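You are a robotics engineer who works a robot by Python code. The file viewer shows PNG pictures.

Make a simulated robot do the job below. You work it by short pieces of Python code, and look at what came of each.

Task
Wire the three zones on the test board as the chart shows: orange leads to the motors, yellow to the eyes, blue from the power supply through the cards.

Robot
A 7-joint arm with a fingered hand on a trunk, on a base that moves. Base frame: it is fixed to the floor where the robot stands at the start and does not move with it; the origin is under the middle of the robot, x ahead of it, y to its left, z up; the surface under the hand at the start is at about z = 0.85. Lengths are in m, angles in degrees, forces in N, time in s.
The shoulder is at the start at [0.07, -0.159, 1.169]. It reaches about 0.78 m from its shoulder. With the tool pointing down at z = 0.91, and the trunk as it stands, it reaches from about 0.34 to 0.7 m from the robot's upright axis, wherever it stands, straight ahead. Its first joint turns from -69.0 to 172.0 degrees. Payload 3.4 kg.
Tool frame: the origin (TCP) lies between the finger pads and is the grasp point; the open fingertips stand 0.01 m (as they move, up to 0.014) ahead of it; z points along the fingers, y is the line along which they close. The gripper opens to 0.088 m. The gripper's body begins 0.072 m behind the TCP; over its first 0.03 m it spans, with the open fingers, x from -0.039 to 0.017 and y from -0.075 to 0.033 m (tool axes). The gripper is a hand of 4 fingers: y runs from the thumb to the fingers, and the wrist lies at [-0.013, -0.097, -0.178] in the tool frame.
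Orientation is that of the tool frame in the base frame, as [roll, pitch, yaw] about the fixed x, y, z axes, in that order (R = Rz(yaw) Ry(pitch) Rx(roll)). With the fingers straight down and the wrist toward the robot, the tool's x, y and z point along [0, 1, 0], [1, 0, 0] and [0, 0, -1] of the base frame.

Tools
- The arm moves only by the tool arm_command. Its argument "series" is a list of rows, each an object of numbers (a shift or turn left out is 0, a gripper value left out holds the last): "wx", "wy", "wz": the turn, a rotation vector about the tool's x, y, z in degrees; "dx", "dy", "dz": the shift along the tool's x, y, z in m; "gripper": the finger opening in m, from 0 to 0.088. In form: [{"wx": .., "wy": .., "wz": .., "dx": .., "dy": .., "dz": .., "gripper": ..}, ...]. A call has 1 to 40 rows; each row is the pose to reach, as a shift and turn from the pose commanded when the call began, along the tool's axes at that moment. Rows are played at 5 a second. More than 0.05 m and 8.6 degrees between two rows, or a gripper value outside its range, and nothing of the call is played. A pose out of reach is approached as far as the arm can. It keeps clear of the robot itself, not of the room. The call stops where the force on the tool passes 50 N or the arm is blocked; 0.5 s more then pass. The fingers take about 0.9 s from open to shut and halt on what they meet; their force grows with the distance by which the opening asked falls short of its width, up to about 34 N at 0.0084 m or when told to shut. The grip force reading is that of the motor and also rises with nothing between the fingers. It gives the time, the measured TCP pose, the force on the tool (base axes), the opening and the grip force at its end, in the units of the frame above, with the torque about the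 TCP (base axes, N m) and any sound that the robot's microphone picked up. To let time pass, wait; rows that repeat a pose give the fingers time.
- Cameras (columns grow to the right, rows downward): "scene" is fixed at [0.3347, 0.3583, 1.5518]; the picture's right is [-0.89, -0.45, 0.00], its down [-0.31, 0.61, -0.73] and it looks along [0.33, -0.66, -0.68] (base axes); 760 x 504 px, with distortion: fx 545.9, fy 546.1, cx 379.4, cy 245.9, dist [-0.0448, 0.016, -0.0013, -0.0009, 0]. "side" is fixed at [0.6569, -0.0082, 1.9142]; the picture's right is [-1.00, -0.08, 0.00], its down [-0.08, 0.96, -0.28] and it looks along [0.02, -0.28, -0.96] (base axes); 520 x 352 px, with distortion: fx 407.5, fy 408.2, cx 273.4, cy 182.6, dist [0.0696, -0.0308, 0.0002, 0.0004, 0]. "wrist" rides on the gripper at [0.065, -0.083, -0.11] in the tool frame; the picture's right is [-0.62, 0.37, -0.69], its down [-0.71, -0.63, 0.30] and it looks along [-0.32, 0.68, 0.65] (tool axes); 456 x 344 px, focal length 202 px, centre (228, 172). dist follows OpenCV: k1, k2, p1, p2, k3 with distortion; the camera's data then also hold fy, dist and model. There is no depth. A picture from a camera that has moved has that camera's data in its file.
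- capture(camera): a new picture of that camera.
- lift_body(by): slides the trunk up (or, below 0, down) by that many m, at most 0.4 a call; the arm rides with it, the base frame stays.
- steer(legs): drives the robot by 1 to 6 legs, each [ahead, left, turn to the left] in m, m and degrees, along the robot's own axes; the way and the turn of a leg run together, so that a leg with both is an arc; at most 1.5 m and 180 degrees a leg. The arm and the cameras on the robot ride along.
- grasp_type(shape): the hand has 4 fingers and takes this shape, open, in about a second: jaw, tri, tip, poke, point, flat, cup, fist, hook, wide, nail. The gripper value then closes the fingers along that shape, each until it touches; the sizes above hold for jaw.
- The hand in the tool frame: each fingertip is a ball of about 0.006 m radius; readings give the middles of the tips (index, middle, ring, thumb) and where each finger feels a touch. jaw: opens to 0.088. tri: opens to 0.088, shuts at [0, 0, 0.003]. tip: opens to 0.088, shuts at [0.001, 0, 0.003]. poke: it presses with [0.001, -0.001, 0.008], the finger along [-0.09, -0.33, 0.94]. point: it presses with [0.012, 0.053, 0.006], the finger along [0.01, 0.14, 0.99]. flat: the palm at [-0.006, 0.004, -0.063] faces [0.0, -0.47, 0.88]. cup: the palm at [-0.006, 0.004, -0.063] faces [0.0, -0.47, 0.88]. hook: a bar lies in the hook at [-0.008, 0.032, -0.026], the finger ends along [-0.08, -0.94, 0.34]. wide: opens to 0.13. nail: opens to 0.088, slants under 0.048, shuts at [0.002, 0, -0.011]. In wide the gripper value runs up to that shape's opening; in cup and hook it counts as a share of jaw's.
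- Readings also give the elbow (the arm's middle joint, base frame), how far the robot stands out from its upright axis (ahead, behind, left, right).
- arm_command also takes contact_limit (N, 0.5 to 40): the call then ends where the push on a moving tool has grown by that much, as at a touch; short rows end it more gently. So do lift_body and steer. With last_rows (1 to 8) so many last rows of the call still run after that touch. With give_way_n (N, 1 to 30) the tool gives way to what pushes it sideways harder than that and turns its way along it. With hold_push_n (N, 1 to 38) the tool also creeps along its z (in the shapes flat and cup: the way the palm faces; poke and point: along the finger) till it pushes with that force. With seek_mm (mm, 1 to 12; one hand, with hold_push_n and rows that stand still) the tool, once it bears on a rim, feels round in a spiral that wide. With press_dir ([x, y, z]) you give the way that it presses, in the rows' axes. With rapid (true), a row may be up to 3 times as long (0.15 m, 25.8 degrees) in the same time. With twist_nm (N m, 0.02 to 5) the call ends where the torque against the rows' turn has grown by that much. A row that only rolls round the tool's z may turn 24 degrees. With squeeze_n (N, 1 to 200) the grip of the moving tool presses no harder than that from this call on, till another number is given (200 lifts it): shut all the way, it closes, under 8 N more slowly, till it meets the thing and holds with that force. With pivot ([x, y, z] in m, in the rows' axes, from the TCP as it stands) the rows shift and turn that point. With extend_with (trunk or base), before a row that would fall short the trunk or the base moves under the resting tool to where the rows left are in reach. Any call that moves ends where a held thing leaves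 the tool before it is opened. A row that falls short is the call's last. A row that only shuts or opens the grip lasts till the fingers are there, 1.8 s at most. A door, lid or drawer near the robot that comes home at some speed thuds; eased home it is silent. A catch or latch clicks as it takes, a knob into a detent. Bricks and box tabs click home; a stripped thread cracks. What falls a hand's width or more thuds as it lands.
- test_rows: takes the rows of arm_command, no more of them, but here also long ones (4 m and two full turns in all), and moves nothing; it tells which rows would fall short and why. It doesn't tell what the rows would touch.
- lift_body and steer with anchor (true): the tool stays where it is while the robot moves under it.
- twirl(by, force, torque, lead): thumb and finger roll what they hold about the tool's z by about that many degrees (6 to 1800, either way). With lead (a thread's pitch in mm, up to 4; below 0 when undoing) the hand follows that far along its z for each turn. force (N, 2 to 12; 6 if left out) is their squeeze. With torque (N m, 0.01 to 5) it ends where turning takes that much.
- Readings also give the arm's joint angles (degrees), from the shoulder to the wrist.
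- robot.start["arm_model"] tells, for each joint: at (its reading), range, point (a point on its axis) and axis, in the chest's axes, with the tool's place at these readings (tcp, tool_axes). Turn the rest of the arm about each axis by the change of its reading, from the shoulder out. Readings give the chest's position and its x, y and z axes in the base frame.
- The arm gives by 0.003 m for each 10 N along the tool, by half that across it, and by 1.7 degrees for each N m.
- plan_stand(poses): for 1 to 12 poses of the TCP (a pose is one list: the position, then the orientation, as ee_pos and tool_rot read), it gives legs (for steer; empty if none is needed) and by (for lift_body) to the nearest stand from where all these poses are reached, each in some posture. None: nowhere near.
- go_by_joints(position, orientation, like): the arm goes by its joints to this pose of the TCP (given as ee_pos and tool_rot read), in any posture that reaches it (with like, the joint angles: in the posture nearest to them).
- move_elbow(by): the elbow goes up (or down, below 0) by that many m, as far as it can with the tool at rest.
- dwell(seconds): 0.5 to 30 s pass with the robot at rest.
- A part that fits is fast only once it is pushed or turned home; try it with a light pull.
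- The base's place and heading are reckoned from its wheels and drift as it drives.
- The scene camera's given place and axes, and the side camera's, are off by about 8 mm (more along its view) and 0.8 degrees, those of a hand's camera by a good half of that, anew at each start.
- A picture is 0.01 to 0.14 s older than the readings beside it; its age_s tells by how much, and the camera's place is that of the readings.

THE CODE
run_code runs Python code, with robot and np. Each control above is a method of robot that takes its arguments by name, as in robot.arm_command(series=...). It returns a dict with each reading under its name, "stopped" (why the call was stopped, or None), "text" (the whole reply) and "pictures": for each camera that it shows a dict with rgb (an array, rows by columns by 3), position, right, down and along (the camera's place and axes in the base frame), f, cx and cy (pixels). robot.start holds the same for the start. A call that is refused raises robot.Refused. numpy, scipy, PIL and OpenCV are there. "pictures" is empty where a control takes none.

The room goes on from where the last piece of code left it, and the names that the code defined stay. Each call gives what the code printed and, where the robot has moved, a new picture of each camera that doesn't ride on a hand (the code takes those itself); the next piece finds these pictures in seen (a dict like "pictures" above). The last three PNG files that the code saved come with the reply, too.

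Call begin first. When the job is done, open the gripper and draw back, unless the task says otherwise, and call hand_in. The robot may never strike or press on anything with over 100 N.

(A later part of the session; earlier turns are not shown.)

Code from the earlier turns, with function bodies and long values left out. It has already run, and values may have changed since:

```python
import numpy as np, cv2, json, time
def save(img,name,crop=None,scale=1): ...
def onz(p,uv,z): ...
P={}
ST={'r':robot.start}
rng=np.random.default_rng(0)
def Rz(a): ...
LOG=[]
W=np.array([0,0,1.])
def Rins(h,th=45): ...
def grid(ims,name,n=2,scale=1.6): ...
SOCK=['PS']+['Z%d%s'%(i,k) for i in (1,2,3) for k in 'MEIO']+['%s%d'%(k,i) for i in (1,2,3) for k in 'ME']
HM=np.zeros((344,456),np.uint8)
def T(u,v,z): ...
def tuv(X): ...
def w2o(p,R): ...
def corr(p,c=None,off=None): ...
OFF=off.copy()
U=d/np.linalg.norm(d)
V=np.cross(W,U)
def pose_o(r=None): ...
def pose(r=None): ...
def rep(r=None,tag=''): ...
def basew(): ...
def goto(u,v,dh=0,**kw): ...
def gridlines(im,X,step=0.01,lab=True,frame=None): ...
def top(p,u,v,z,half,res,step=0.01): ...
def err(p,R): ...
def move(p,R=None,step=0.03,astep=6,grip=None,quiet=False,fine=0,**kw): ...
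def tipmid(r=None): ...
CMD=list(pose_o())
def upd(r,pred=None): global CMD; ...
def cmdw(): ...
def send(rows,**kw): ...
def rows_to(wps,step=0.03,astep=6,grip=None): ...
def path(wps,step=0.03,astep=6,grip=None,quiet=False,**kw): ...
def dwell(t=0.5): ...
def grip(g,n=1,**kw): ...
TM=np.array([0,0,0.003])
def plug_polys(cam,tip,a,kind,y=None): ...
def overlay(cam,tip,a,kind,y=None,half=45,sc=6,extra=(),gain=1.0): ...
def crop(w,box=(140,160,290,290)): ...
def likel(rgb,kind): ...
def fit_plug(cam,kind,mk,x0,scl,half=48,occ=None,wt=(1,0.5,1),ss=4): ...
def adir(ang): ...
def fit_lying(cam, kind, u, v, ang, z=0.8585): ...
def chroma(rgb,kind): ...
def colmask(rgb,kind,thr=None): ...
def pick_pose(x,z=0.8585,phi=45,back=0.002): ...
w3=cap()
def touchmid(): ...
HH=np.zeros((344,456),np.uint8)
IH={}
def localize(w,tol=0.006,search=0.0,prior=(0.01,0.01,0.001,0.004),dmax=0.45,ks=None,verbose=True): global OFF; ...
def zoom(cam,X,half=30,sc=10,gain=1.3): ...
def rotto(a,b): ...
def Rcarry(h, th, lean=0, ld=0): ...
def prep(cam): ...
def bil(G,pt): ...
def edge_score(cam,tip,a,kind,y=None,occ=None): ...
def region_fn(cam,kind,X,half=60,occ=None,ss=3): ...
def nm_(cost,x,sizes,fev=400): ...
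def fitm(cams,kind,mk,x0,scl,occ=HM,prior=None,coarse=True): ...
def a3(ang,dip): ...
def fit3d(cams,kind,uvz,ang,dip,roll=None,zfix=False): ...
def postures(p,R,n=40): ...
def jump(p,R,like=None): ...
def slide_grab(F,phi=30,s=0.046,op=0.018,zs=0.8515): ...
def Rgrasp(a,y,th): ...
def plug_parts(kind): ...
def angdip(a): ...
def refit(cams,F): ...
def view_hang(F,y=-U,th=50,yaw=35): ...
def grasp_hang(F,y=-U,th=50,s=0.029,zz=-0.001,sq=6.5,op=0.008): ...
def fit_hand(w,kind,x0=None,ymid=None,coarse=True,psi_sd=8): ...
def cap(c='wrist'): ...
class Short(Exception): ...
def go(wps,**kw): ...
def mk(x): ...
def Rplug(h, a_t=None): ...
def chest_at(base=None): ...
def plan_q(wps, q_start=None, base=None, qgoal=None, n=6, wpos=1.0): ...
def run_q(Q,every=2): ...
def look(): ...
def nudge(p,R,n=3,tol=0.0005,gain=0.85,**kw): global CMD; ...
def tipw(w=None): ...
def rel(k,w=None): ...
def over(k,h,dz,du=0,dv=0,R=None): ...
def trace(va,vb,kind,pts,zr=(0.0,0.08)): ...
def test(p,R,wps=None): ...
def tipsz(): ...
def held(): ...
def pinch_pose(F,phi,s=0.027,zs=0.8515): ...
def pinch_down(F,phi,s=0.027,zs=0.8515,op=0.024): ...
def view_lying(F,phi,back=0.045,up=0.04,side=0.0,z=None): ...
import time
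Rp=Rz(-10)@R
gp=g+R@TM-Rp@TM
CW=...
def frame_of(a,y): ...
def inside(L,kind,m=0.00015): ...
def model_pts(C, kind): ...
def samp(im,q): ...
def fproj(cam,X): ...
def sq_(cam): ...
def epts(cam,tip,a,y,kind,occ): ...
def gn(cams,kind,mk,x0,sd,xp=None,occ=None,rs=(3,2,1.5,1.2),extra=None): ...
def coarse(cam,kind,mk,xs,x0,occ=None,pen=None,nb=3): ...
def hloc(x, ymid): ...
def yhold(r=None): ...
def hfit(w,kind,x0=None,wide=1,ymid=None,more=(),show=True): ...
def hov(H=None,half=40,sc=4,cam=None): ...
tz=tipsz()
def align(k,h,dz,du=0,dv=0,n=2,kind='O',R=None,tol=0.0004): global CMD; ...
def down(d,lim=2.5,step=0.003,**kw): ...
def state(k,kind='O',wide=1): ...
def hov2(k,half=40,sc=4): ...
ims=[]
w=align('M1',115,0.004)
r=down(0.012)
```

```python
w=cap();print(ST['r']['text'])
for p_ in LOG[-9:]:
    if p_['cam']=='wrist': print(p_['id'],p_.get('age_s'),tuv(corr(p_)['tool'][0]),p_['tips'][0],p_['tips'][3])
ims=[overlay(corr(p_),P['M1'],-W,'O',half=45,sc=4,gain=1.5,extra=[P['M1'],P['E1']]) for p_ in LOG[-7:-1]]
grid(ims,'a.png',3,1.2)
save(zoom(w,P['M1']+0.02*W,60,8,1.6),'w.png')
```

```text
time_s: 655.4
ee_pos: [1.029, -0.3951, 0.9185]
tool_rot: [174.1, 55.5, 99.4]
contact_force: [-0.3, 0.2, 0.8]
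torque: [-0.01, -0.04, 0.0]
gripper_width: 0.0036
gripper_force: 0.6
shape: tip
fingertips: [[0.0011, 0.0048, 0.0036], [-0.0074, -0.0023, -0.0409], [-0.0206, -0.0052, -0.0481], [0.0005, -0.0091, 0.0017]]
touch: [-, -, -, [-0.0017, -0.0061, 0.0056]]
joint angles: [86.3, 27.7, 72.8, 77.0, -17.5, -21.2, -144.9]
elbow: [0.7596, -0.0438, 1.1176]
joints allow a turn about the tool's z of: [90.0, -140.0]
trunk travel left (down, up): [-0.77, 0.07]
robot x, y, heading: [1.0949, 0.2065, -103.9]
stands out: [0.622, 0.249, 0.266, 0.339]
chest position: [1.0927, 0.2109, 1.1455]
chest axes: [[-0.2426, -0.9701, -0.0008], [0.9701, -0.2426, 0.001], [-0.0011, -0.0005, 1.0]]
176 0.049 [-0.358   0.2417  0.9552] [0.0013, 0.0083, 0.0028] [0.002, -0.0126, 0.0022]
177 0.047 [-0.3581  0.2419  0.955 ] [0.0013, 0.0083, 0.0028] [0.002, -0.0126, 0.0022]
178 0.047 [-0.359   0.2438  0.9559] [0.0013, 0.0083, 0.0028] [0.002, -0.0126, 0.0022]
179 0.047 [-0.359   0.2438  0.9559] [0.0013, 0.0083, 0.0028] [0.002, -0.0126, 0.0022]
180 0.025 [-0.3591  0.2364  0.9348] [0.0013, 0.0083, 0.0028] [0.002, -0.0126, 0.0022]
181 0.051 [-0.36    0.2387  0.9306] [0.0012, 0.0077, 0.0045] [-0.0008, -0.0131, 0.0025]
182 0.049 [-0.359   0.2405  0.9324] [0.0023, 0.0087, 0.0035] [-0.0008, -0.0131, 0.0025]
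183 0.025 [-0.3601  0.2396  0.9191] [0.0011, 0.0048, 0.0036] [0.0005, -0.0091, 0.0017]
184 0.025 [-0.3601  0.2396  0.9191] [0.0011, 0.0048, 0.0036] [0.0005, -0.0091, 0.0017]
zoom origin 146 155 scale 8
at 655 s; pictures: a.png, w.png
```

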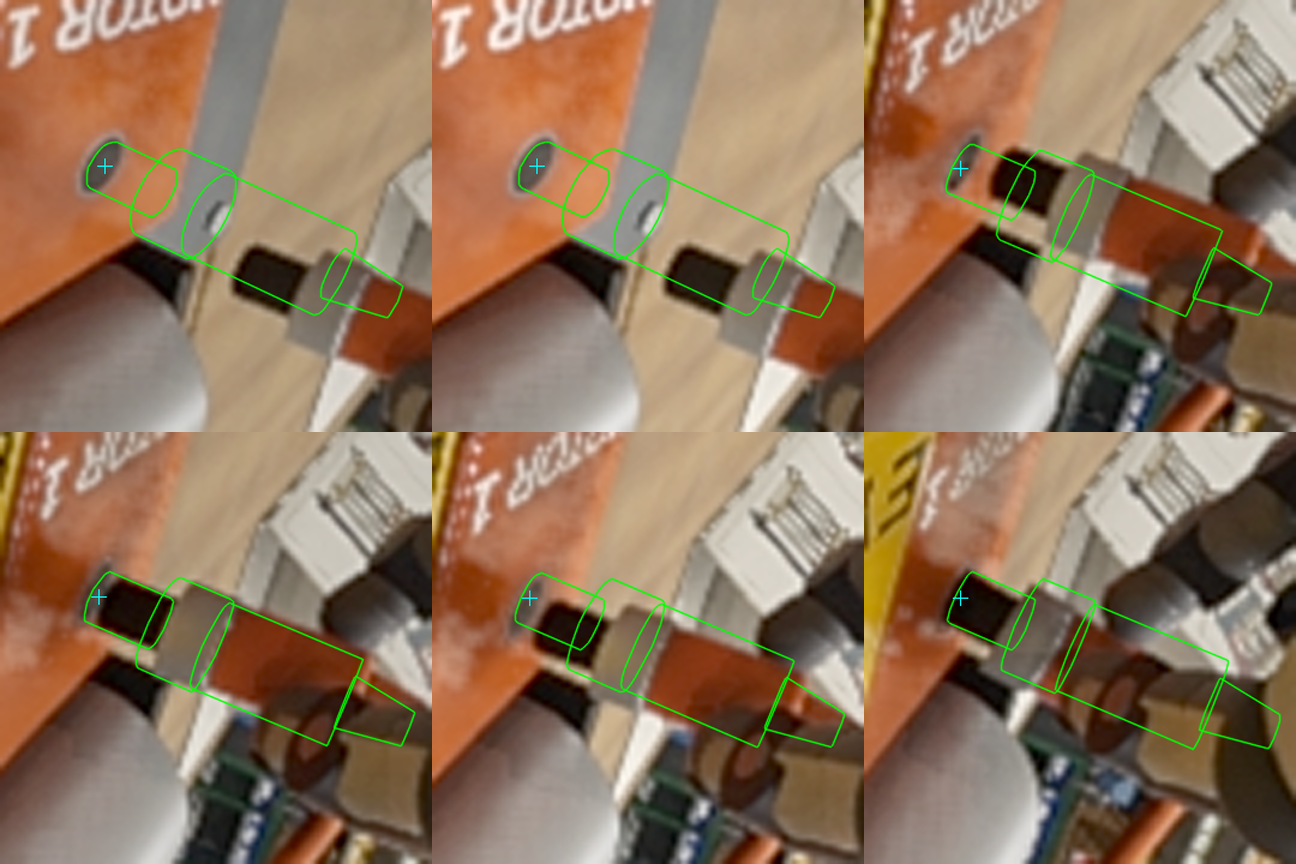

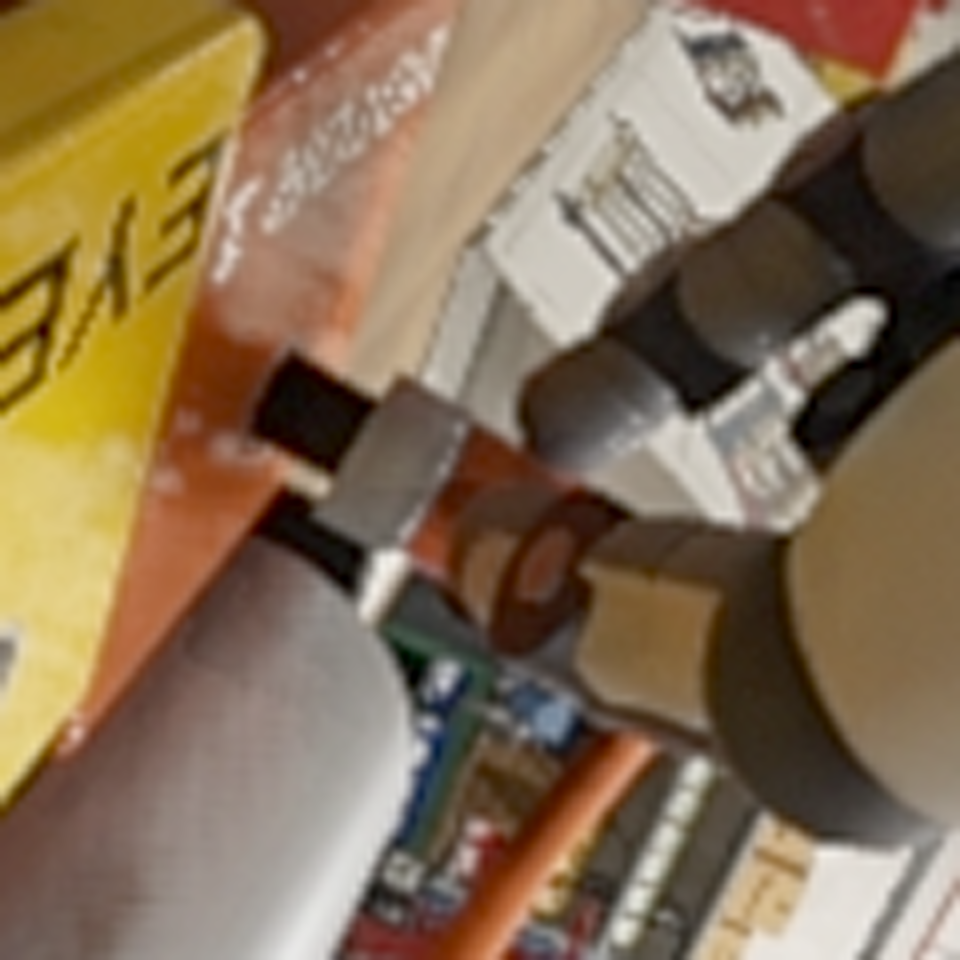

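```python
def sfit(cams,kind,tip,a,y=None,sd=(0.003,0.003,0.001,10,10,10),occ=HH,wide=True):
    a=a/np.linalg.norm(a);y=(np.cross(a,V) if abs(a@V)<0.8 else np.cross(a,W)) if y is None else y;Fm=frame_of(a,y);e1,e2=Fm[1],Fm[2]
    def mk(x):
        b=a+e1*np.tan(np.radians(x[3]))+e2*np.tan(np.radians(x[4]));b/=np.linalg.norm(b)
        return tip+x[0]*U+x[1]*V+x[2]*W,b,e1+e2*np.tan(np.radians(x[5]))
    sd=np.array(sd,float);sd[5]=sd[5] if kind=='B' else 0.1;cs=[np.zeros(6)]
    if wide:
        xs=list(rng.normal(size=(1500,6))*sd);cs+=coarse(cams[0],kind,mk,xs,np.zeros(6),occ,pen=2*((np.array(xs)/sd)**2).sum(1),nb=8)
    res=[gn(cams,kind,mk,c,sd,xp=np.zeros(6),occ=occ) for c in cs];x,sc,sg=max(res,key=lambda t:t[1]-0.5*((t[0]/sd)**2).sum())
    t,b,y=mk(x);y=frame_of(b,y)[1];return dict(tip=t,a=b,y=y,c=t-b*0.025,kind=kind,sc=sc,sg=sg)
def fov(F,cams,half=40,sc=4,extra=()): return np.hstack([overlay(c,F['tip'],F['a'],F['kind'],F['y'],half=half,sc=sc,gain=1.5,extra=extra) for c in cams])
def frel(F,k): print(k,'tip',np.round(np.array([U,V,W])@(F['tip']-P[k])*1e3,1),'top leans (u,v)',np.round(-np.degrees(np.arcsin(np.array([U,V])@F['a'])),1),'sc %.0f'%F['sc'],'sg',np.round(F['sg']*[1e3,1e3,1e3,1,1,1],1))
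w=cap();sd=cap('side');p,R=w['tool']
ax=p+R@np.array([-0.0046,-0.0022,0.0107]);a0=P['M1']-ax;print(np.array([U,V,W])@a0)
F=sfit([w],'O',P['M1']-0.001*W,a0,sd=(0.002,0.002,0.001,5,5,1));frel(F,'M1')
print('in tool',R.T@(F['tip']-0.03*F['a']-p),R.T@F['a'])
save(fov(F,[w,sd],extra=[P['M1']]),'a.png',scale=2)
```

```text
[ 0.0042 -0.0062 -0.0256]
M1 tip [-0.  -0.1 -2.5] top leans (u,v) [-4.  11.2] sc 179 sg [1.3 0.9 0.3 1.4 1.2 0.1]
in tool [-0.005  -0.0038  0.0089] [ 0.9249 -0.0364  0.3785]
at 655 s; pictures: a.png
```

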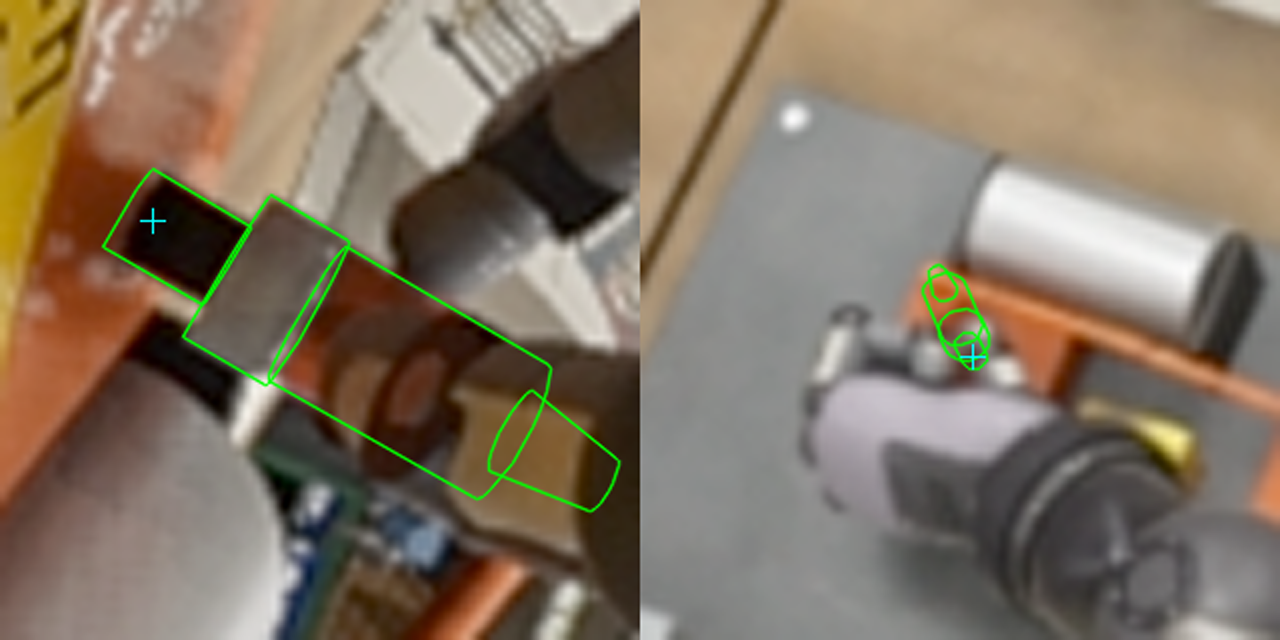

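```python
w=cap();p,R=w['tool'];CMD=list(w2o(p,R))
r=send([dict(dy=0.001,gripper=0.009),dict(dy=0.003,gripper=0.014),dict(dy=0.003,gripper=0.019),dict(dy=0.003,gripper=0.019),dict(dy=0.003,gripper=0.019)]);rep(r)
dwell(0.5);w=cap();F=sfit([w],'O',F['tip'],F['a'],sd=(0.001,0.001,0.001,7,7,1));frel(F,'M1');p,R=w['tool'];print('in tool',R.T@(F['tip']-0.033*F['a']-p),R.T@F['a'],ST['r']['fingertips'])
save(fov(F,[w,cap('side')],extra=[P['M1']]),'a.png',scale=2)
```

```text
t 656.9 uvz [-0.3604  0.2379  0.9192] Fuvw [ 0.2 -0.5  0.3] w 0.0195 gf 0.0 q [  86   28   73   77  -18  -21 -145]   {'mean force': [0.48, 0.0, 0.27]}
M1 tip [-0.1  0.1 -2.5] top leans (u,v) [-2.8 11.2] sc 178 sg [0.8 0.6 0.2 1.9 1.4 0.1]
in tool [-0.008  -0.0058  0.0079] [ 0.9207 -0.019   0.3899] [[-0.0003, 0.0151, 0.0031], [-0.0071, -0.002, -0.0395], [-0.0209, -0.005, -0.0468], [0.0002, -0.0158, 0.0016]]
at 657 s; pictures: scene, side, a.png
```

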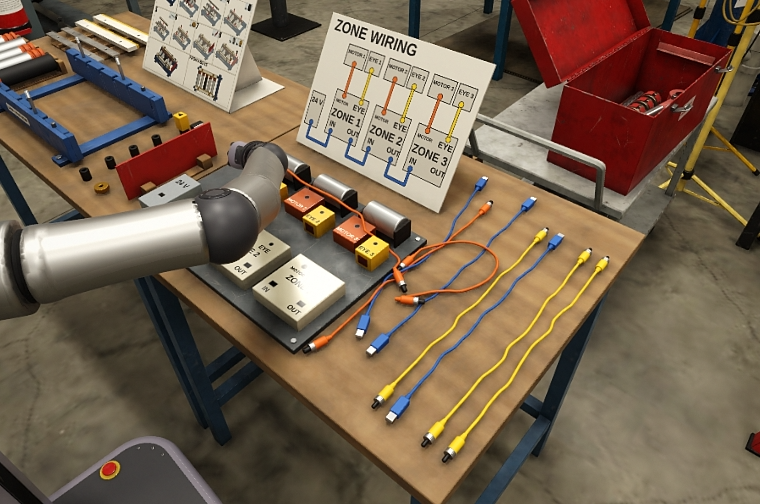

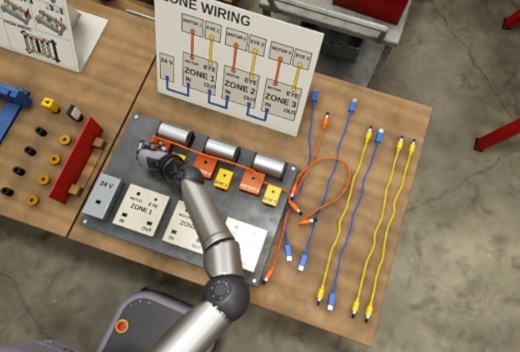

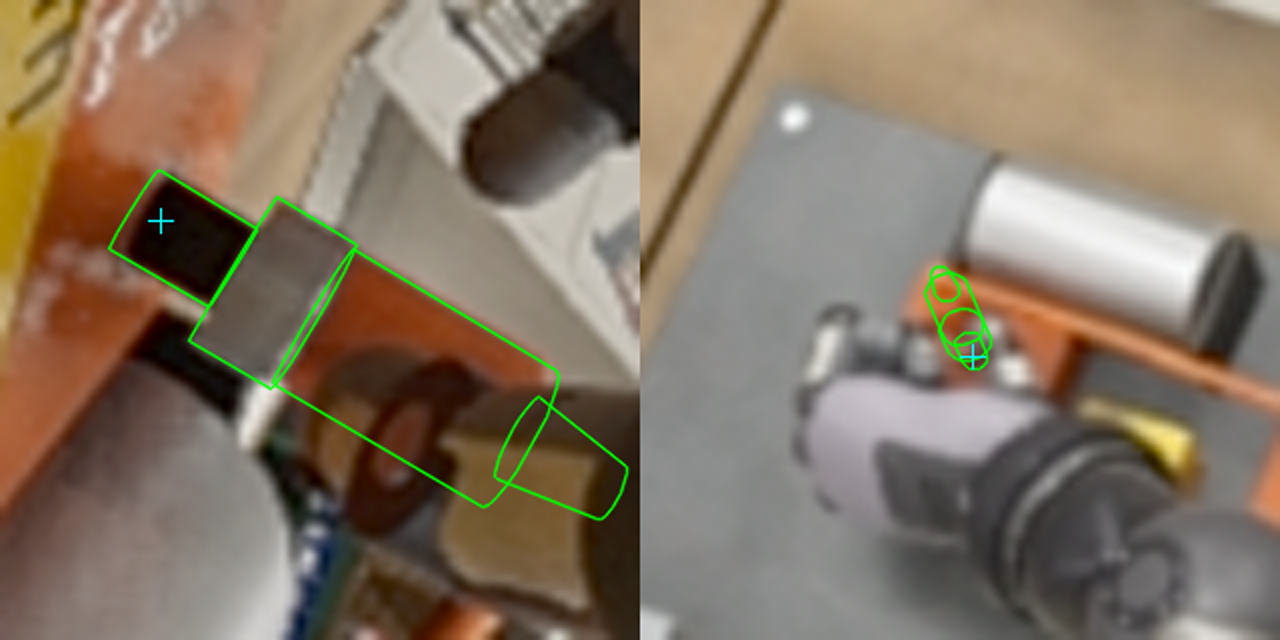

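```python
def settle(p,R,n=2,tol=0.0005,**kw):
    global CMD
    for i in range(n+1):
        dwell(0.5);w=cap();pm,Rm=w['tool'];e=p-pm
        if np.linalg.norm(e)<tol or i==n or np.linalg.norm(e)>0.012: break
        d=Rm.T@e*0.9;upd(robot.arm_command(series=[dict(dx=d[0],dy=d[1],dz=d[2])],**kw))
    CMD=list(w2o(pm,Rm));return w
R=Rins(adir(115),48);nn=np.cross(R[:,1],F['a']);g=F['tip']-F['a']*0.033-nn*0.0008-R@TM
move(g+0.002*R[:,1]-0.006*R[:,2],R,grip=0.024,quiet=True,step=0.005);move(g,R,quiet=True,step=0.004);w=settle(g,R)
F=sfit([w],'O',F['tip'],F['a'],sd=(0.001,0.001,0.001,5,5,1));frel(F,'M1');p,R=w['tool'];print('in tool',R.T@(F['tip']-0.033*F['a']-p),R.T@F['a'])
ims=[fov(F,[w])]
r=grip(0.006,2,squeeze_n=7);rep(r);IH['h']=np.array([0.033,0,59,0,0,0]);w=state('M1');ims.append(hov2('M1'))
p,R=w['tool'];pin=p+R@np.array([0,yhold(),0.003]);d=(P['M1']-pin)*[1,1,0];print(np.array([U,V,W])@d)
CMD=list(w2o(p,R));move(p+d-0.0005*W,R,step=0.003,quiet=True);dwell(0.5);state('M1');ims.append(hov2('M1'))
grid(ims,'a.png',3,1.3)
```

```text
M1 tip [-0.7  0.  -0.6] top leans (u,v) [-1.4 17.7] sc 199 sg [0.7 0.5 0.5 2.4 1.6 0.1]
in tool [-0.0018 -0.0024  0.0038] [0.8982 0.1008 0.4278]
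 t 663.8 uvz [-0.3598  0.2506  0.9219] Fuvw [ 0.1 -0.2  0.6] w 0.0074 gf 5.7 q [  94   21   64   71  -17  -26 -134]   {'mean force': [0.02, 0.09, 0.33], 'touch': [[0.0008, 0.0045, 0.0038], None, None, [-0.0013, -0.0079, 0.0045]]}
 t 663.8 M1 [-0.8  0.2 -0.5] [  2.2 -18. ] h [31.7 -2.3 65.4  5.2 -0.3 -0. ] sc 182 F [ 0.1 -0.2  0.6] gf 5.7  
[ 0.0014 -0.0081  0.    ]
 t 665.8 M1 [-2.5  1.1 -1.3] [-3.  -3.7] h [30.8 -2.4 50.   4.  -0.3 -0. ] sc 177 F [-0.3 -0.2  0.3] gf 4.5
at 666 s; pictures: scene, side, a.png
```

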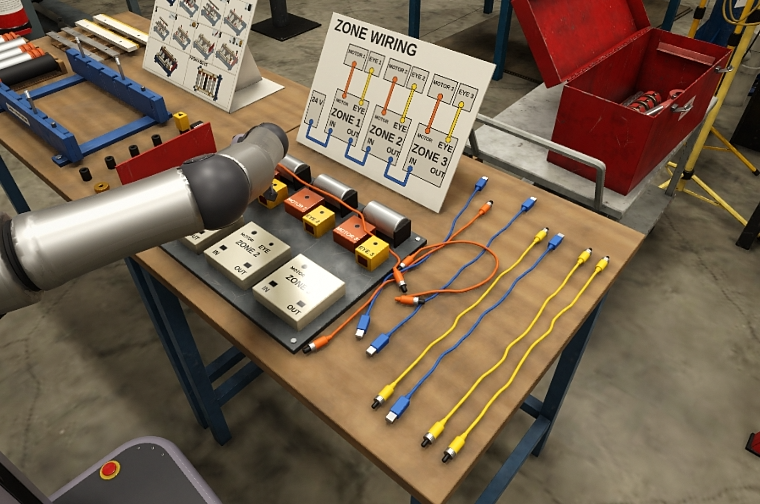

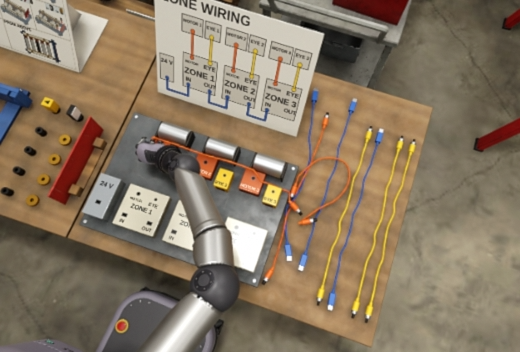

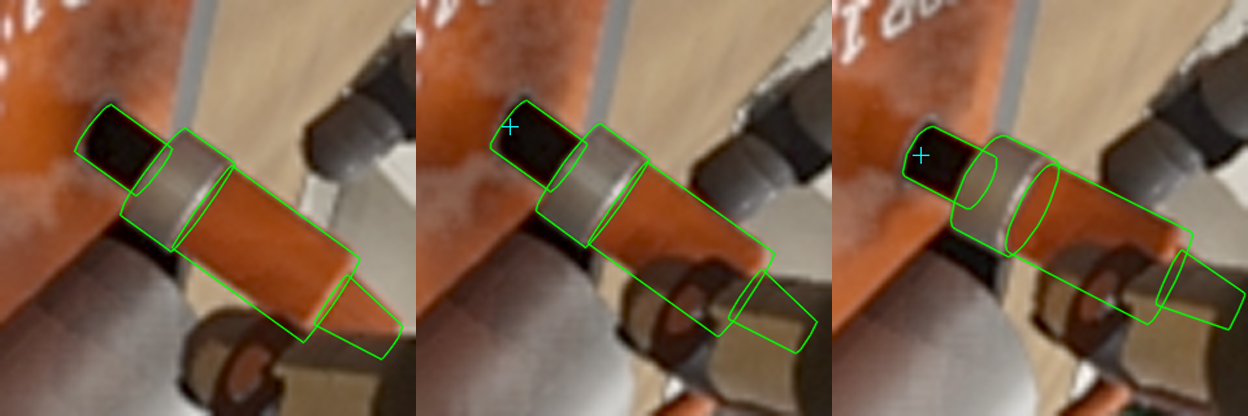

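```python
ims=[]
for i in range(6):
    p,R=cmdw();r=move(p-0.002*W,R,quiet=True);dwell(0.5);w=state('M1');print(tuv(w['tool'][0]),r.get('heard'),ST['r'].get('touch'));ims.append(hov2('M1'))
    if not held() or ST['r']['contact_force'][2]>5 or abs(IH['h'][1])>0.0045: break
grid(ims,'a.png',3,1.3)
```

```text
t 667.2 M1 [ 1.4  0.9 -0.1] [ 5.4 -7.9] h [28.  -4.9 57.3 -1.8 -0.6 -0. ] sc 105 F [ 0.4 -0.1  0.2] gf 0.0  
[-0.3581  0.2425  0.9216] None None
at 667 s; pictures: scene, side, a.png
```

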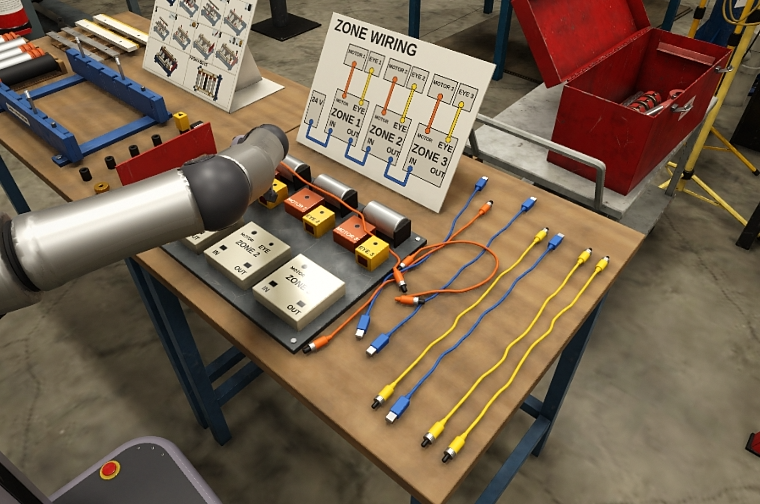

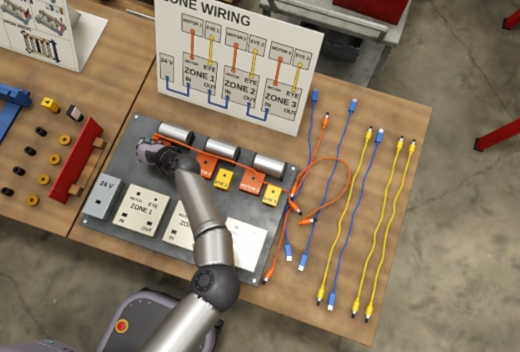

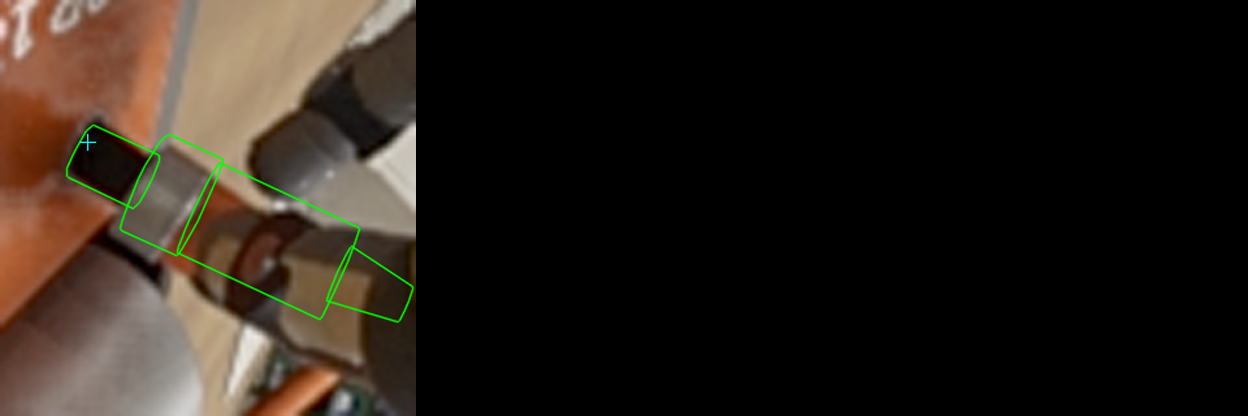

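```python
w0=cap();p,R=cmdw();move(p-0.055*R[:,2],R,quiet=True,step=0.01)
r=upd(robot.grasp_type(shape='tri'));grip(0.028,2);dwell(0.5);w1=cap()
R2=Rins(adir(75),40);move(P['M1']+0.03*W-0.05*R2[:,2],R2,quiet=True);dwell(0.5);w2=cap();rep()
w2=localize(w2,ks=['E1','M2','E2'],prior=(0.002,0.002,0.0005,0.002)) if 0 else w2
F=sfit([w1,w2],'O',P['M1']-0.001*W,-W-0.25*V,sd=(0.001,0.001,0.001,8,8,1),occ=HM);frel(F,'M1')
save(fov(F,[w0,w1,w2],extra=[P['M1'],P['E1']]),'a.png',scale=1.4);save(w2['rgb'],'w.png',scale=2)
```

```text
t 673.8 uvz [-0.3674  0.2143  0.9609] Fuvw [ 0.1  0.  -0.8] w 0.0277 gf 0.0 q [130  -2  31  96  13  13 -94]   {'mean force': [-0.38, 0.06, -0.13]}
M1 tip [-1.4 -1.4 -0.6] top leans (u,v) [-2.4 51.2] sc 355 sg [0.2 0.3 0.3 0.8 1.4 0.1]
at 674 s; pictures: scene, side, a.png, w.png
```

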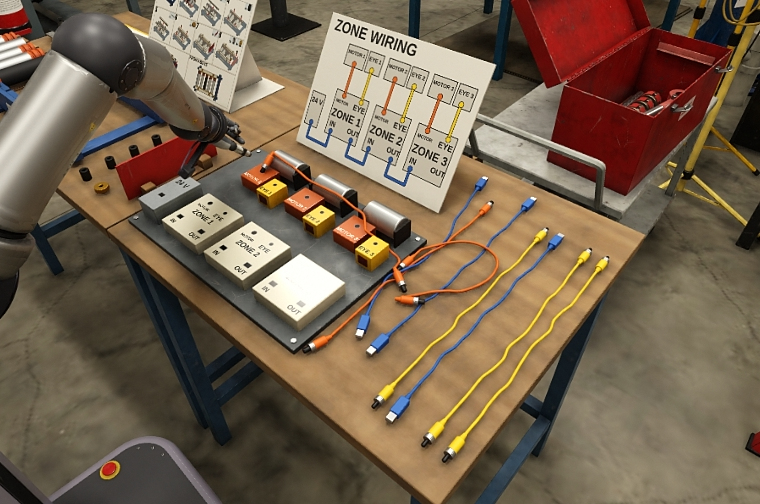

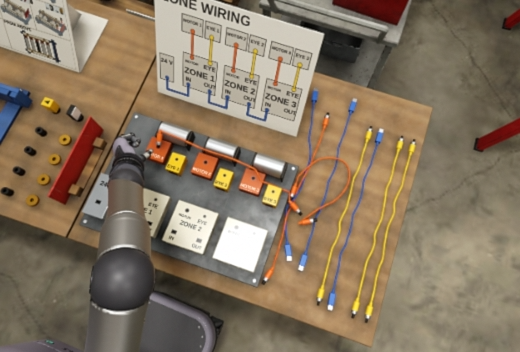

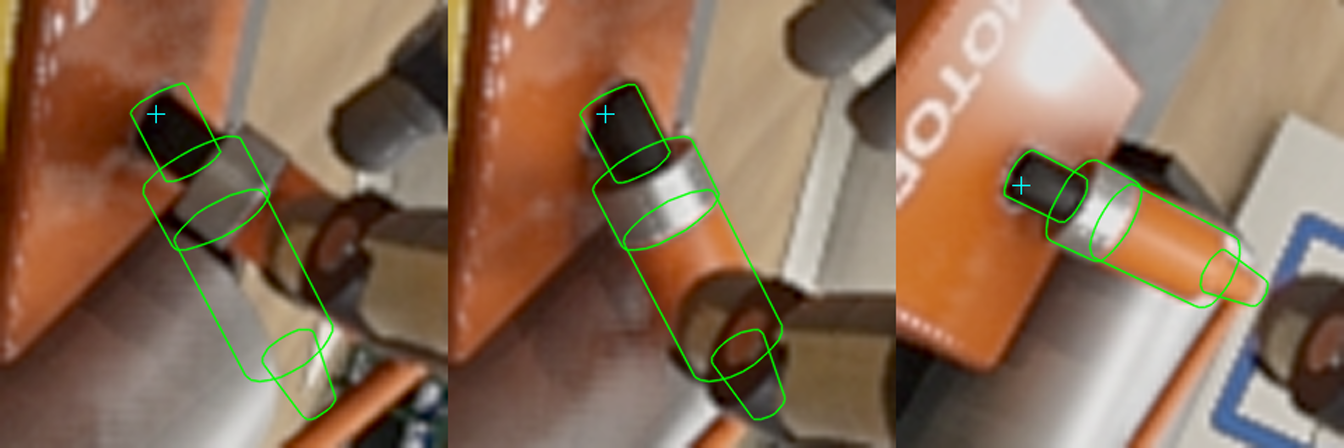

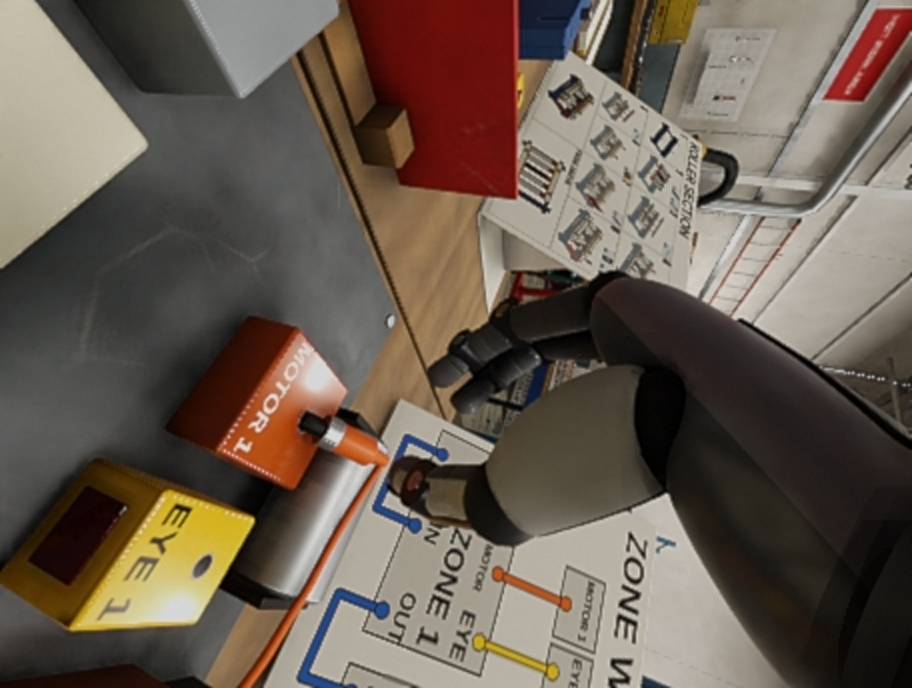

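```python
def gpose(F,y,th,s,zz):
    Rg=Rgrasp(F['a'],y,th);return F['tip']-F['a']*s-Rg@np.array([0,0,zz]),Rg
g,Rg=gpose(F,-U,52,0.028,-0.001)
print(tuv(g),np.array([U,V,W])@Rg[:,2]);print(test(None,None,[(g-0.035*Rg[:,2],Rg),(g,Rg),(P['M1']+0.03*W,Rins(adir(110),50))]))
go([(g-0.04*Rg[:,2],Rg)],quiet=True,grip=0.026);dwell(0.5);w3=cap();rep()
F=sfit([w3,w2,w1],'O',F['tip'],F['a'],sd=(0.001,0.001,0.001,4,4,1),occ=HM,wide=False);frel(F,'M1')
save(fov(F,[w3,w1,w2],extra=[P['M1'],P['E1']]),'a.png',scale=1.4);save(w3['rgb'],'w.png',scale=2)
```

```text
[-0.3615  0.2651  0.9071] [ 0.0259  0.0126 -0.9996]
would fall short: row 6, 7, 8 (row 6: the arm is stretched; short by 0.007 m and 5.0 degrees; another posture of the arm reaches the last pose; with extend_with the robot looks for a place from which the rows are in reach)
Traceback (most recent call last):
  File "code106", line 5, in <module>
    go([(g-0.04*Rg[:,2],Rg)],quiet=True,grip=0.026);dwell(0.5);w3=cap();rep()
    ~~^^^^^^^^^^^^^^^^^^^^^^^^^^^^^^^^^^^^^^^^^^^^^
  File "code52", line 18, in go
    if not t.startswith('every'): raise Short(t)
                                  ^^^^^^^^^^^^^^
Short: would fall short: row 6 (row 6: the arm is stretched; short by 0.007 m and 5.0 degrees; no clear posture reaches the last pose from here; it does with the base 0.1 m ahead and 0.0 to the left; it does with the tool turned by [-30.0, 5.0, 1.0] degrees about the base axes; with extend_with the robot looks for a place from which the rows are in reach)
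at 674 s; pictures: scene, side
```

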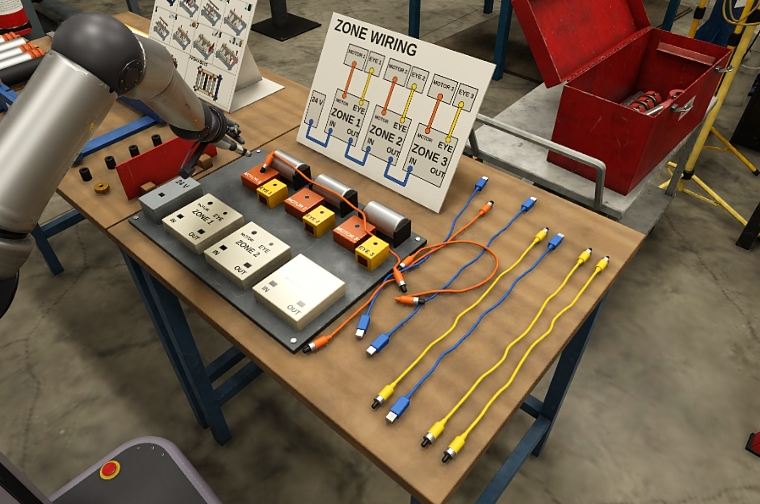

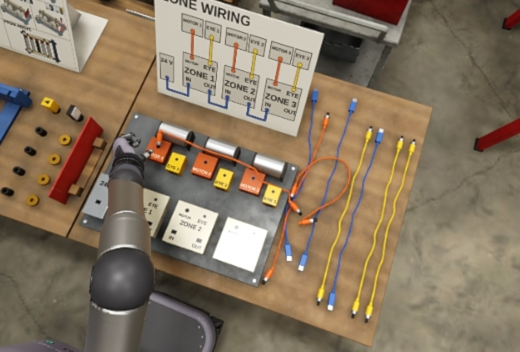

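```python
s=cap('scene');sd=cap('side')
save(s['rgb'],'s.png',crop=None,scale=2)
for uv in [(222,442),(205,425),(178,405)]: print(uv,tuv(onz(s,uv,0.003)))
print(ST['r']['stands out'])
b=basew()
for z in (0.2,0.3,0.4): print(z,[np.round(tuv(onz(sd,uv,z))[:2],3) for uv in [(150,291),(190,303),(216,322)]])
```

```text
(222, 442) [-0.4412 -0.0197  0.003 ]
(205, 425) [-0.527  -0.0198  0.003 ]
(178, 405) [-0.6506 -0.035   0.003 ]
[0.599, 0.249, 0.266, 0.263]
0.2 [array([-0.415, -0.146]), array([-0.245, -0.137]), array([-0.121, -0.17 ])]
0.3 [array([-0.387, -0.14 ]), array([-0.228, -0.132]), array([-0.11 , -0.163])]
0.4 [array([-0.36 , -0.134]), array([-0.21 , -0.127]), array([-0.1  , -0.156])]
at 674 s; pictures: s.png
```

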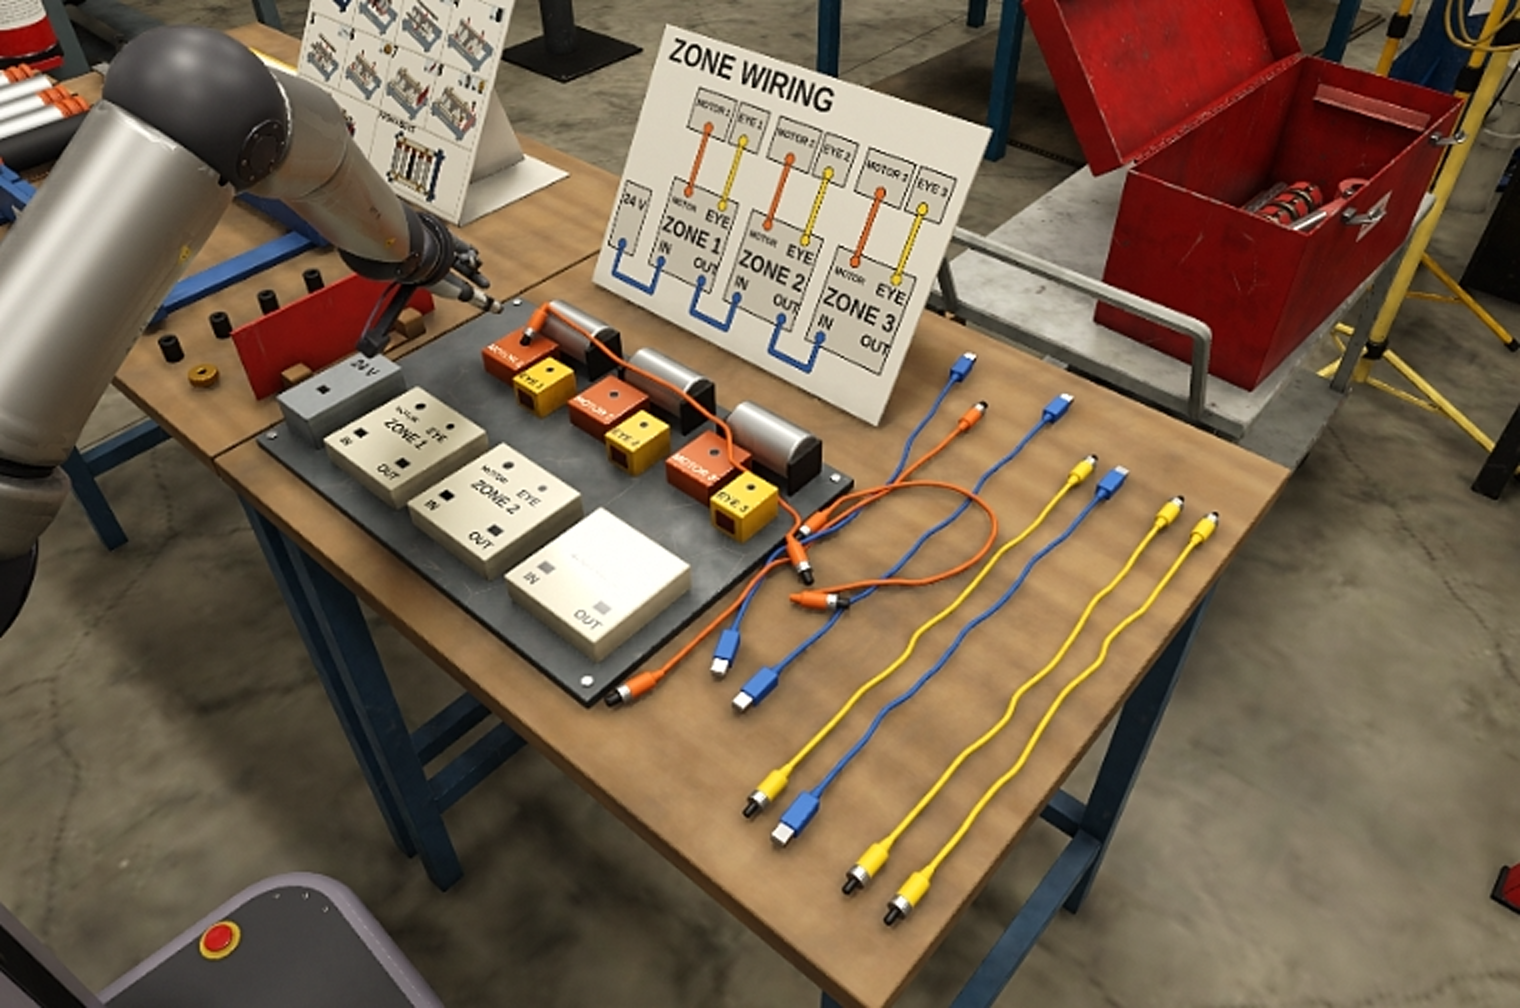

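```python
go([(T(-.36,.17,1.0),Rins(adir(90),25))],quiet=True)
goto(-.304,-.313);dwell(0.5);w=localize(cap(),search=0.012,ks=[k for k in SOCK if k!='M1']);rep()
g,Rg=gpose(F,-U,52,0.028,-0.001)
print(test(None,None,[(g-0.035*Rg[:,2],Rg),(g,Rg),(P['M1']+0.03*W,Rins(adir(110),50))]))
save(w['rgb'],'w.png',scale=2)
```

```text
base [-0.3008 -0.322   0.    ] -107.48093621366222 None
loc ['Z1M', 'E1'] rms 0.07 d uvz [ 1.5 -0.6  0.6] dyaw -0.04
 t 677.5 uvz [-0.355   0.2184  0.9997] Fuvw [ 0.7  0.1 -0.1] w 0.0277 gf 0.0 q [133   8  35  94   8 -17 -96]   {'mean force': [0.36, -0.02, 0.31]}
every row is in reach
at 678 s; pictures: scene, side, w.png
```

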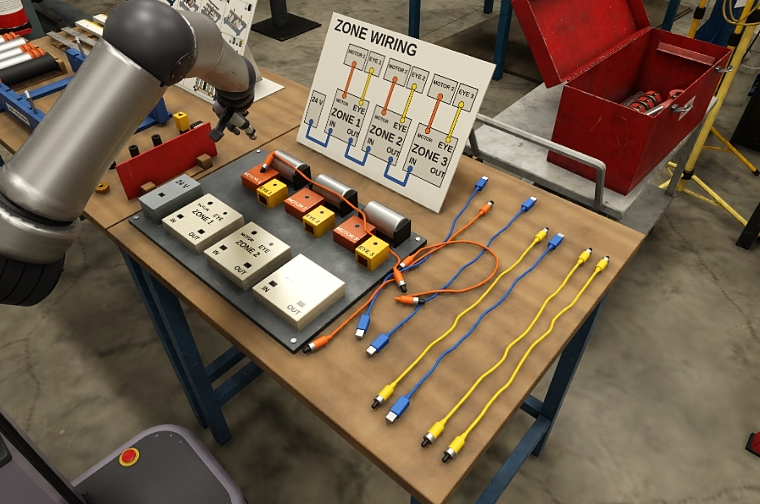

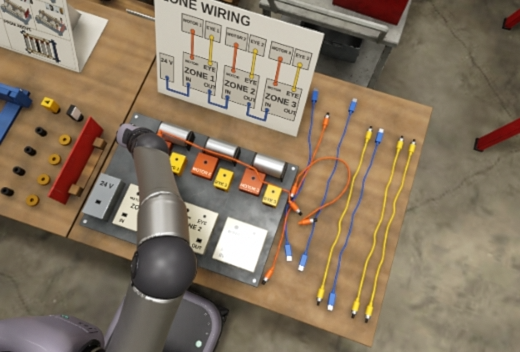

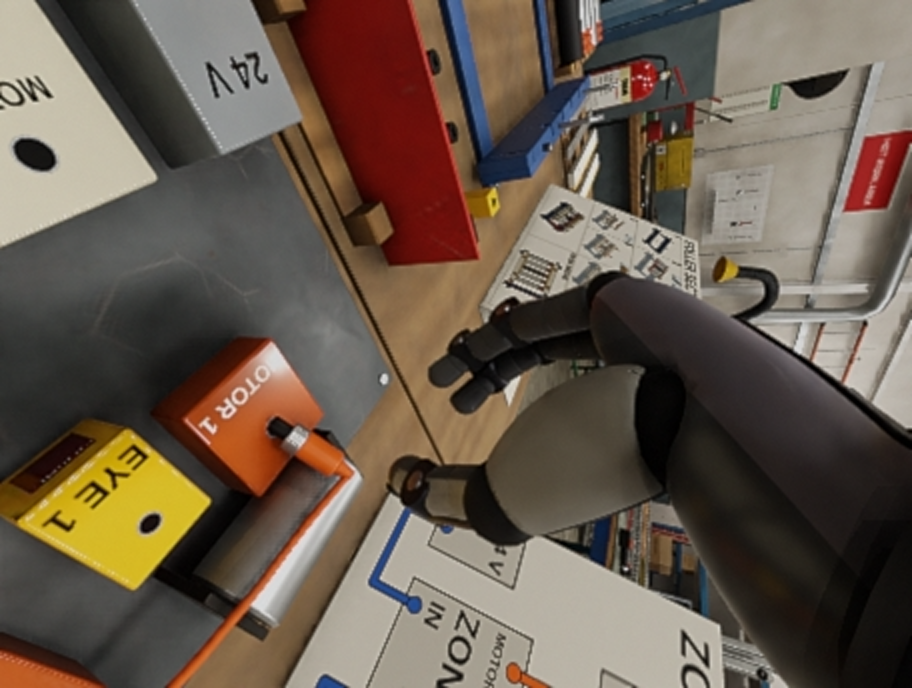

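```python
go([(g-0.04*Rg[:,2],Rg)],quiet=True,grip=0.026);dwell(0.5);w3=cap();rep()
F=sfit([w3,w,w2,w1],'O',F['tip'],F['a'],sd=(0.001,0.001,0.001,4,4,1),occ=HM,wide=False);frel(F,'M1')
save(fov(F,[w3,w,w2],extra=[P['M1'],P['E1']]),'a.png',scale=1.4)
g,Rg=gpose(F,-U,52,0.028,-0.001)
r=move(g,Rg,step=0.006,contact_limit=2.5,quiet=True);rep(r)
w4=settle(g,Rg,n=1 if not r['stopped'] else 0);p,R=w4['tool']
F=sfit([w4],'O',F['tip'],F['a'],sd=(0.0007,0.0007,0.0007,2,2,1),occ=HM,wide=False);frel(F,'M1');print('in tool',R.T@(F['tip']-0.028*F['a']-p),R.T@F['a'],ST['r']['fingertips'],ST['r'].get('touch'))
save(fov(F,[w4]),'b.png',scale=2)
```

```text
t 679.6 uvz [-0.3639  0.2627  0.9486] Fuvw [ 0.1 -0.1  0.2] w 0.0267 gf 0.1 q [109  -6  30  45  10 -59 -85]   {'mean force': [0.1, -0.27, -0.51]}
M1 tip [-0.6 -2.8 -0.3] top leans (u,v) [-3.  53.3] sc 684 sg [0.2 0.2 0.2 0.6 1.  0.1]
 t 682.4 uvz [-0.3617  0.2643  0.907 ] Fuvw [-1.8  0.4  0. ] w 0.0261 gf 0.1 q [101  -8  30  36   9 -62 -86]   {'touch': [None, [-0.007, 0.0151, 0.0044], None, None]}
M1 tip [ 0.2 -3.8 -0.7] top leans (u,v) [-1.4 52.6] sc 166 sg [0.4 0.3 0.6 0.9 1.4 0.1]
in tool [-0.0008 -0.0018 -0.0019] [0.7797 0.0267 0.6256] [[0.0072, 0.0188, 0.0028], [-0.0071, 0.0191, 0.0037], [-0.0206, -0.0063, -0.047], [0.0, -0.0187, 0.0032]] [None, [-0.0073, 0.0148, 0.0034], None, None]
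at 684 s; pictures: scene, side, a.png, b.png
```

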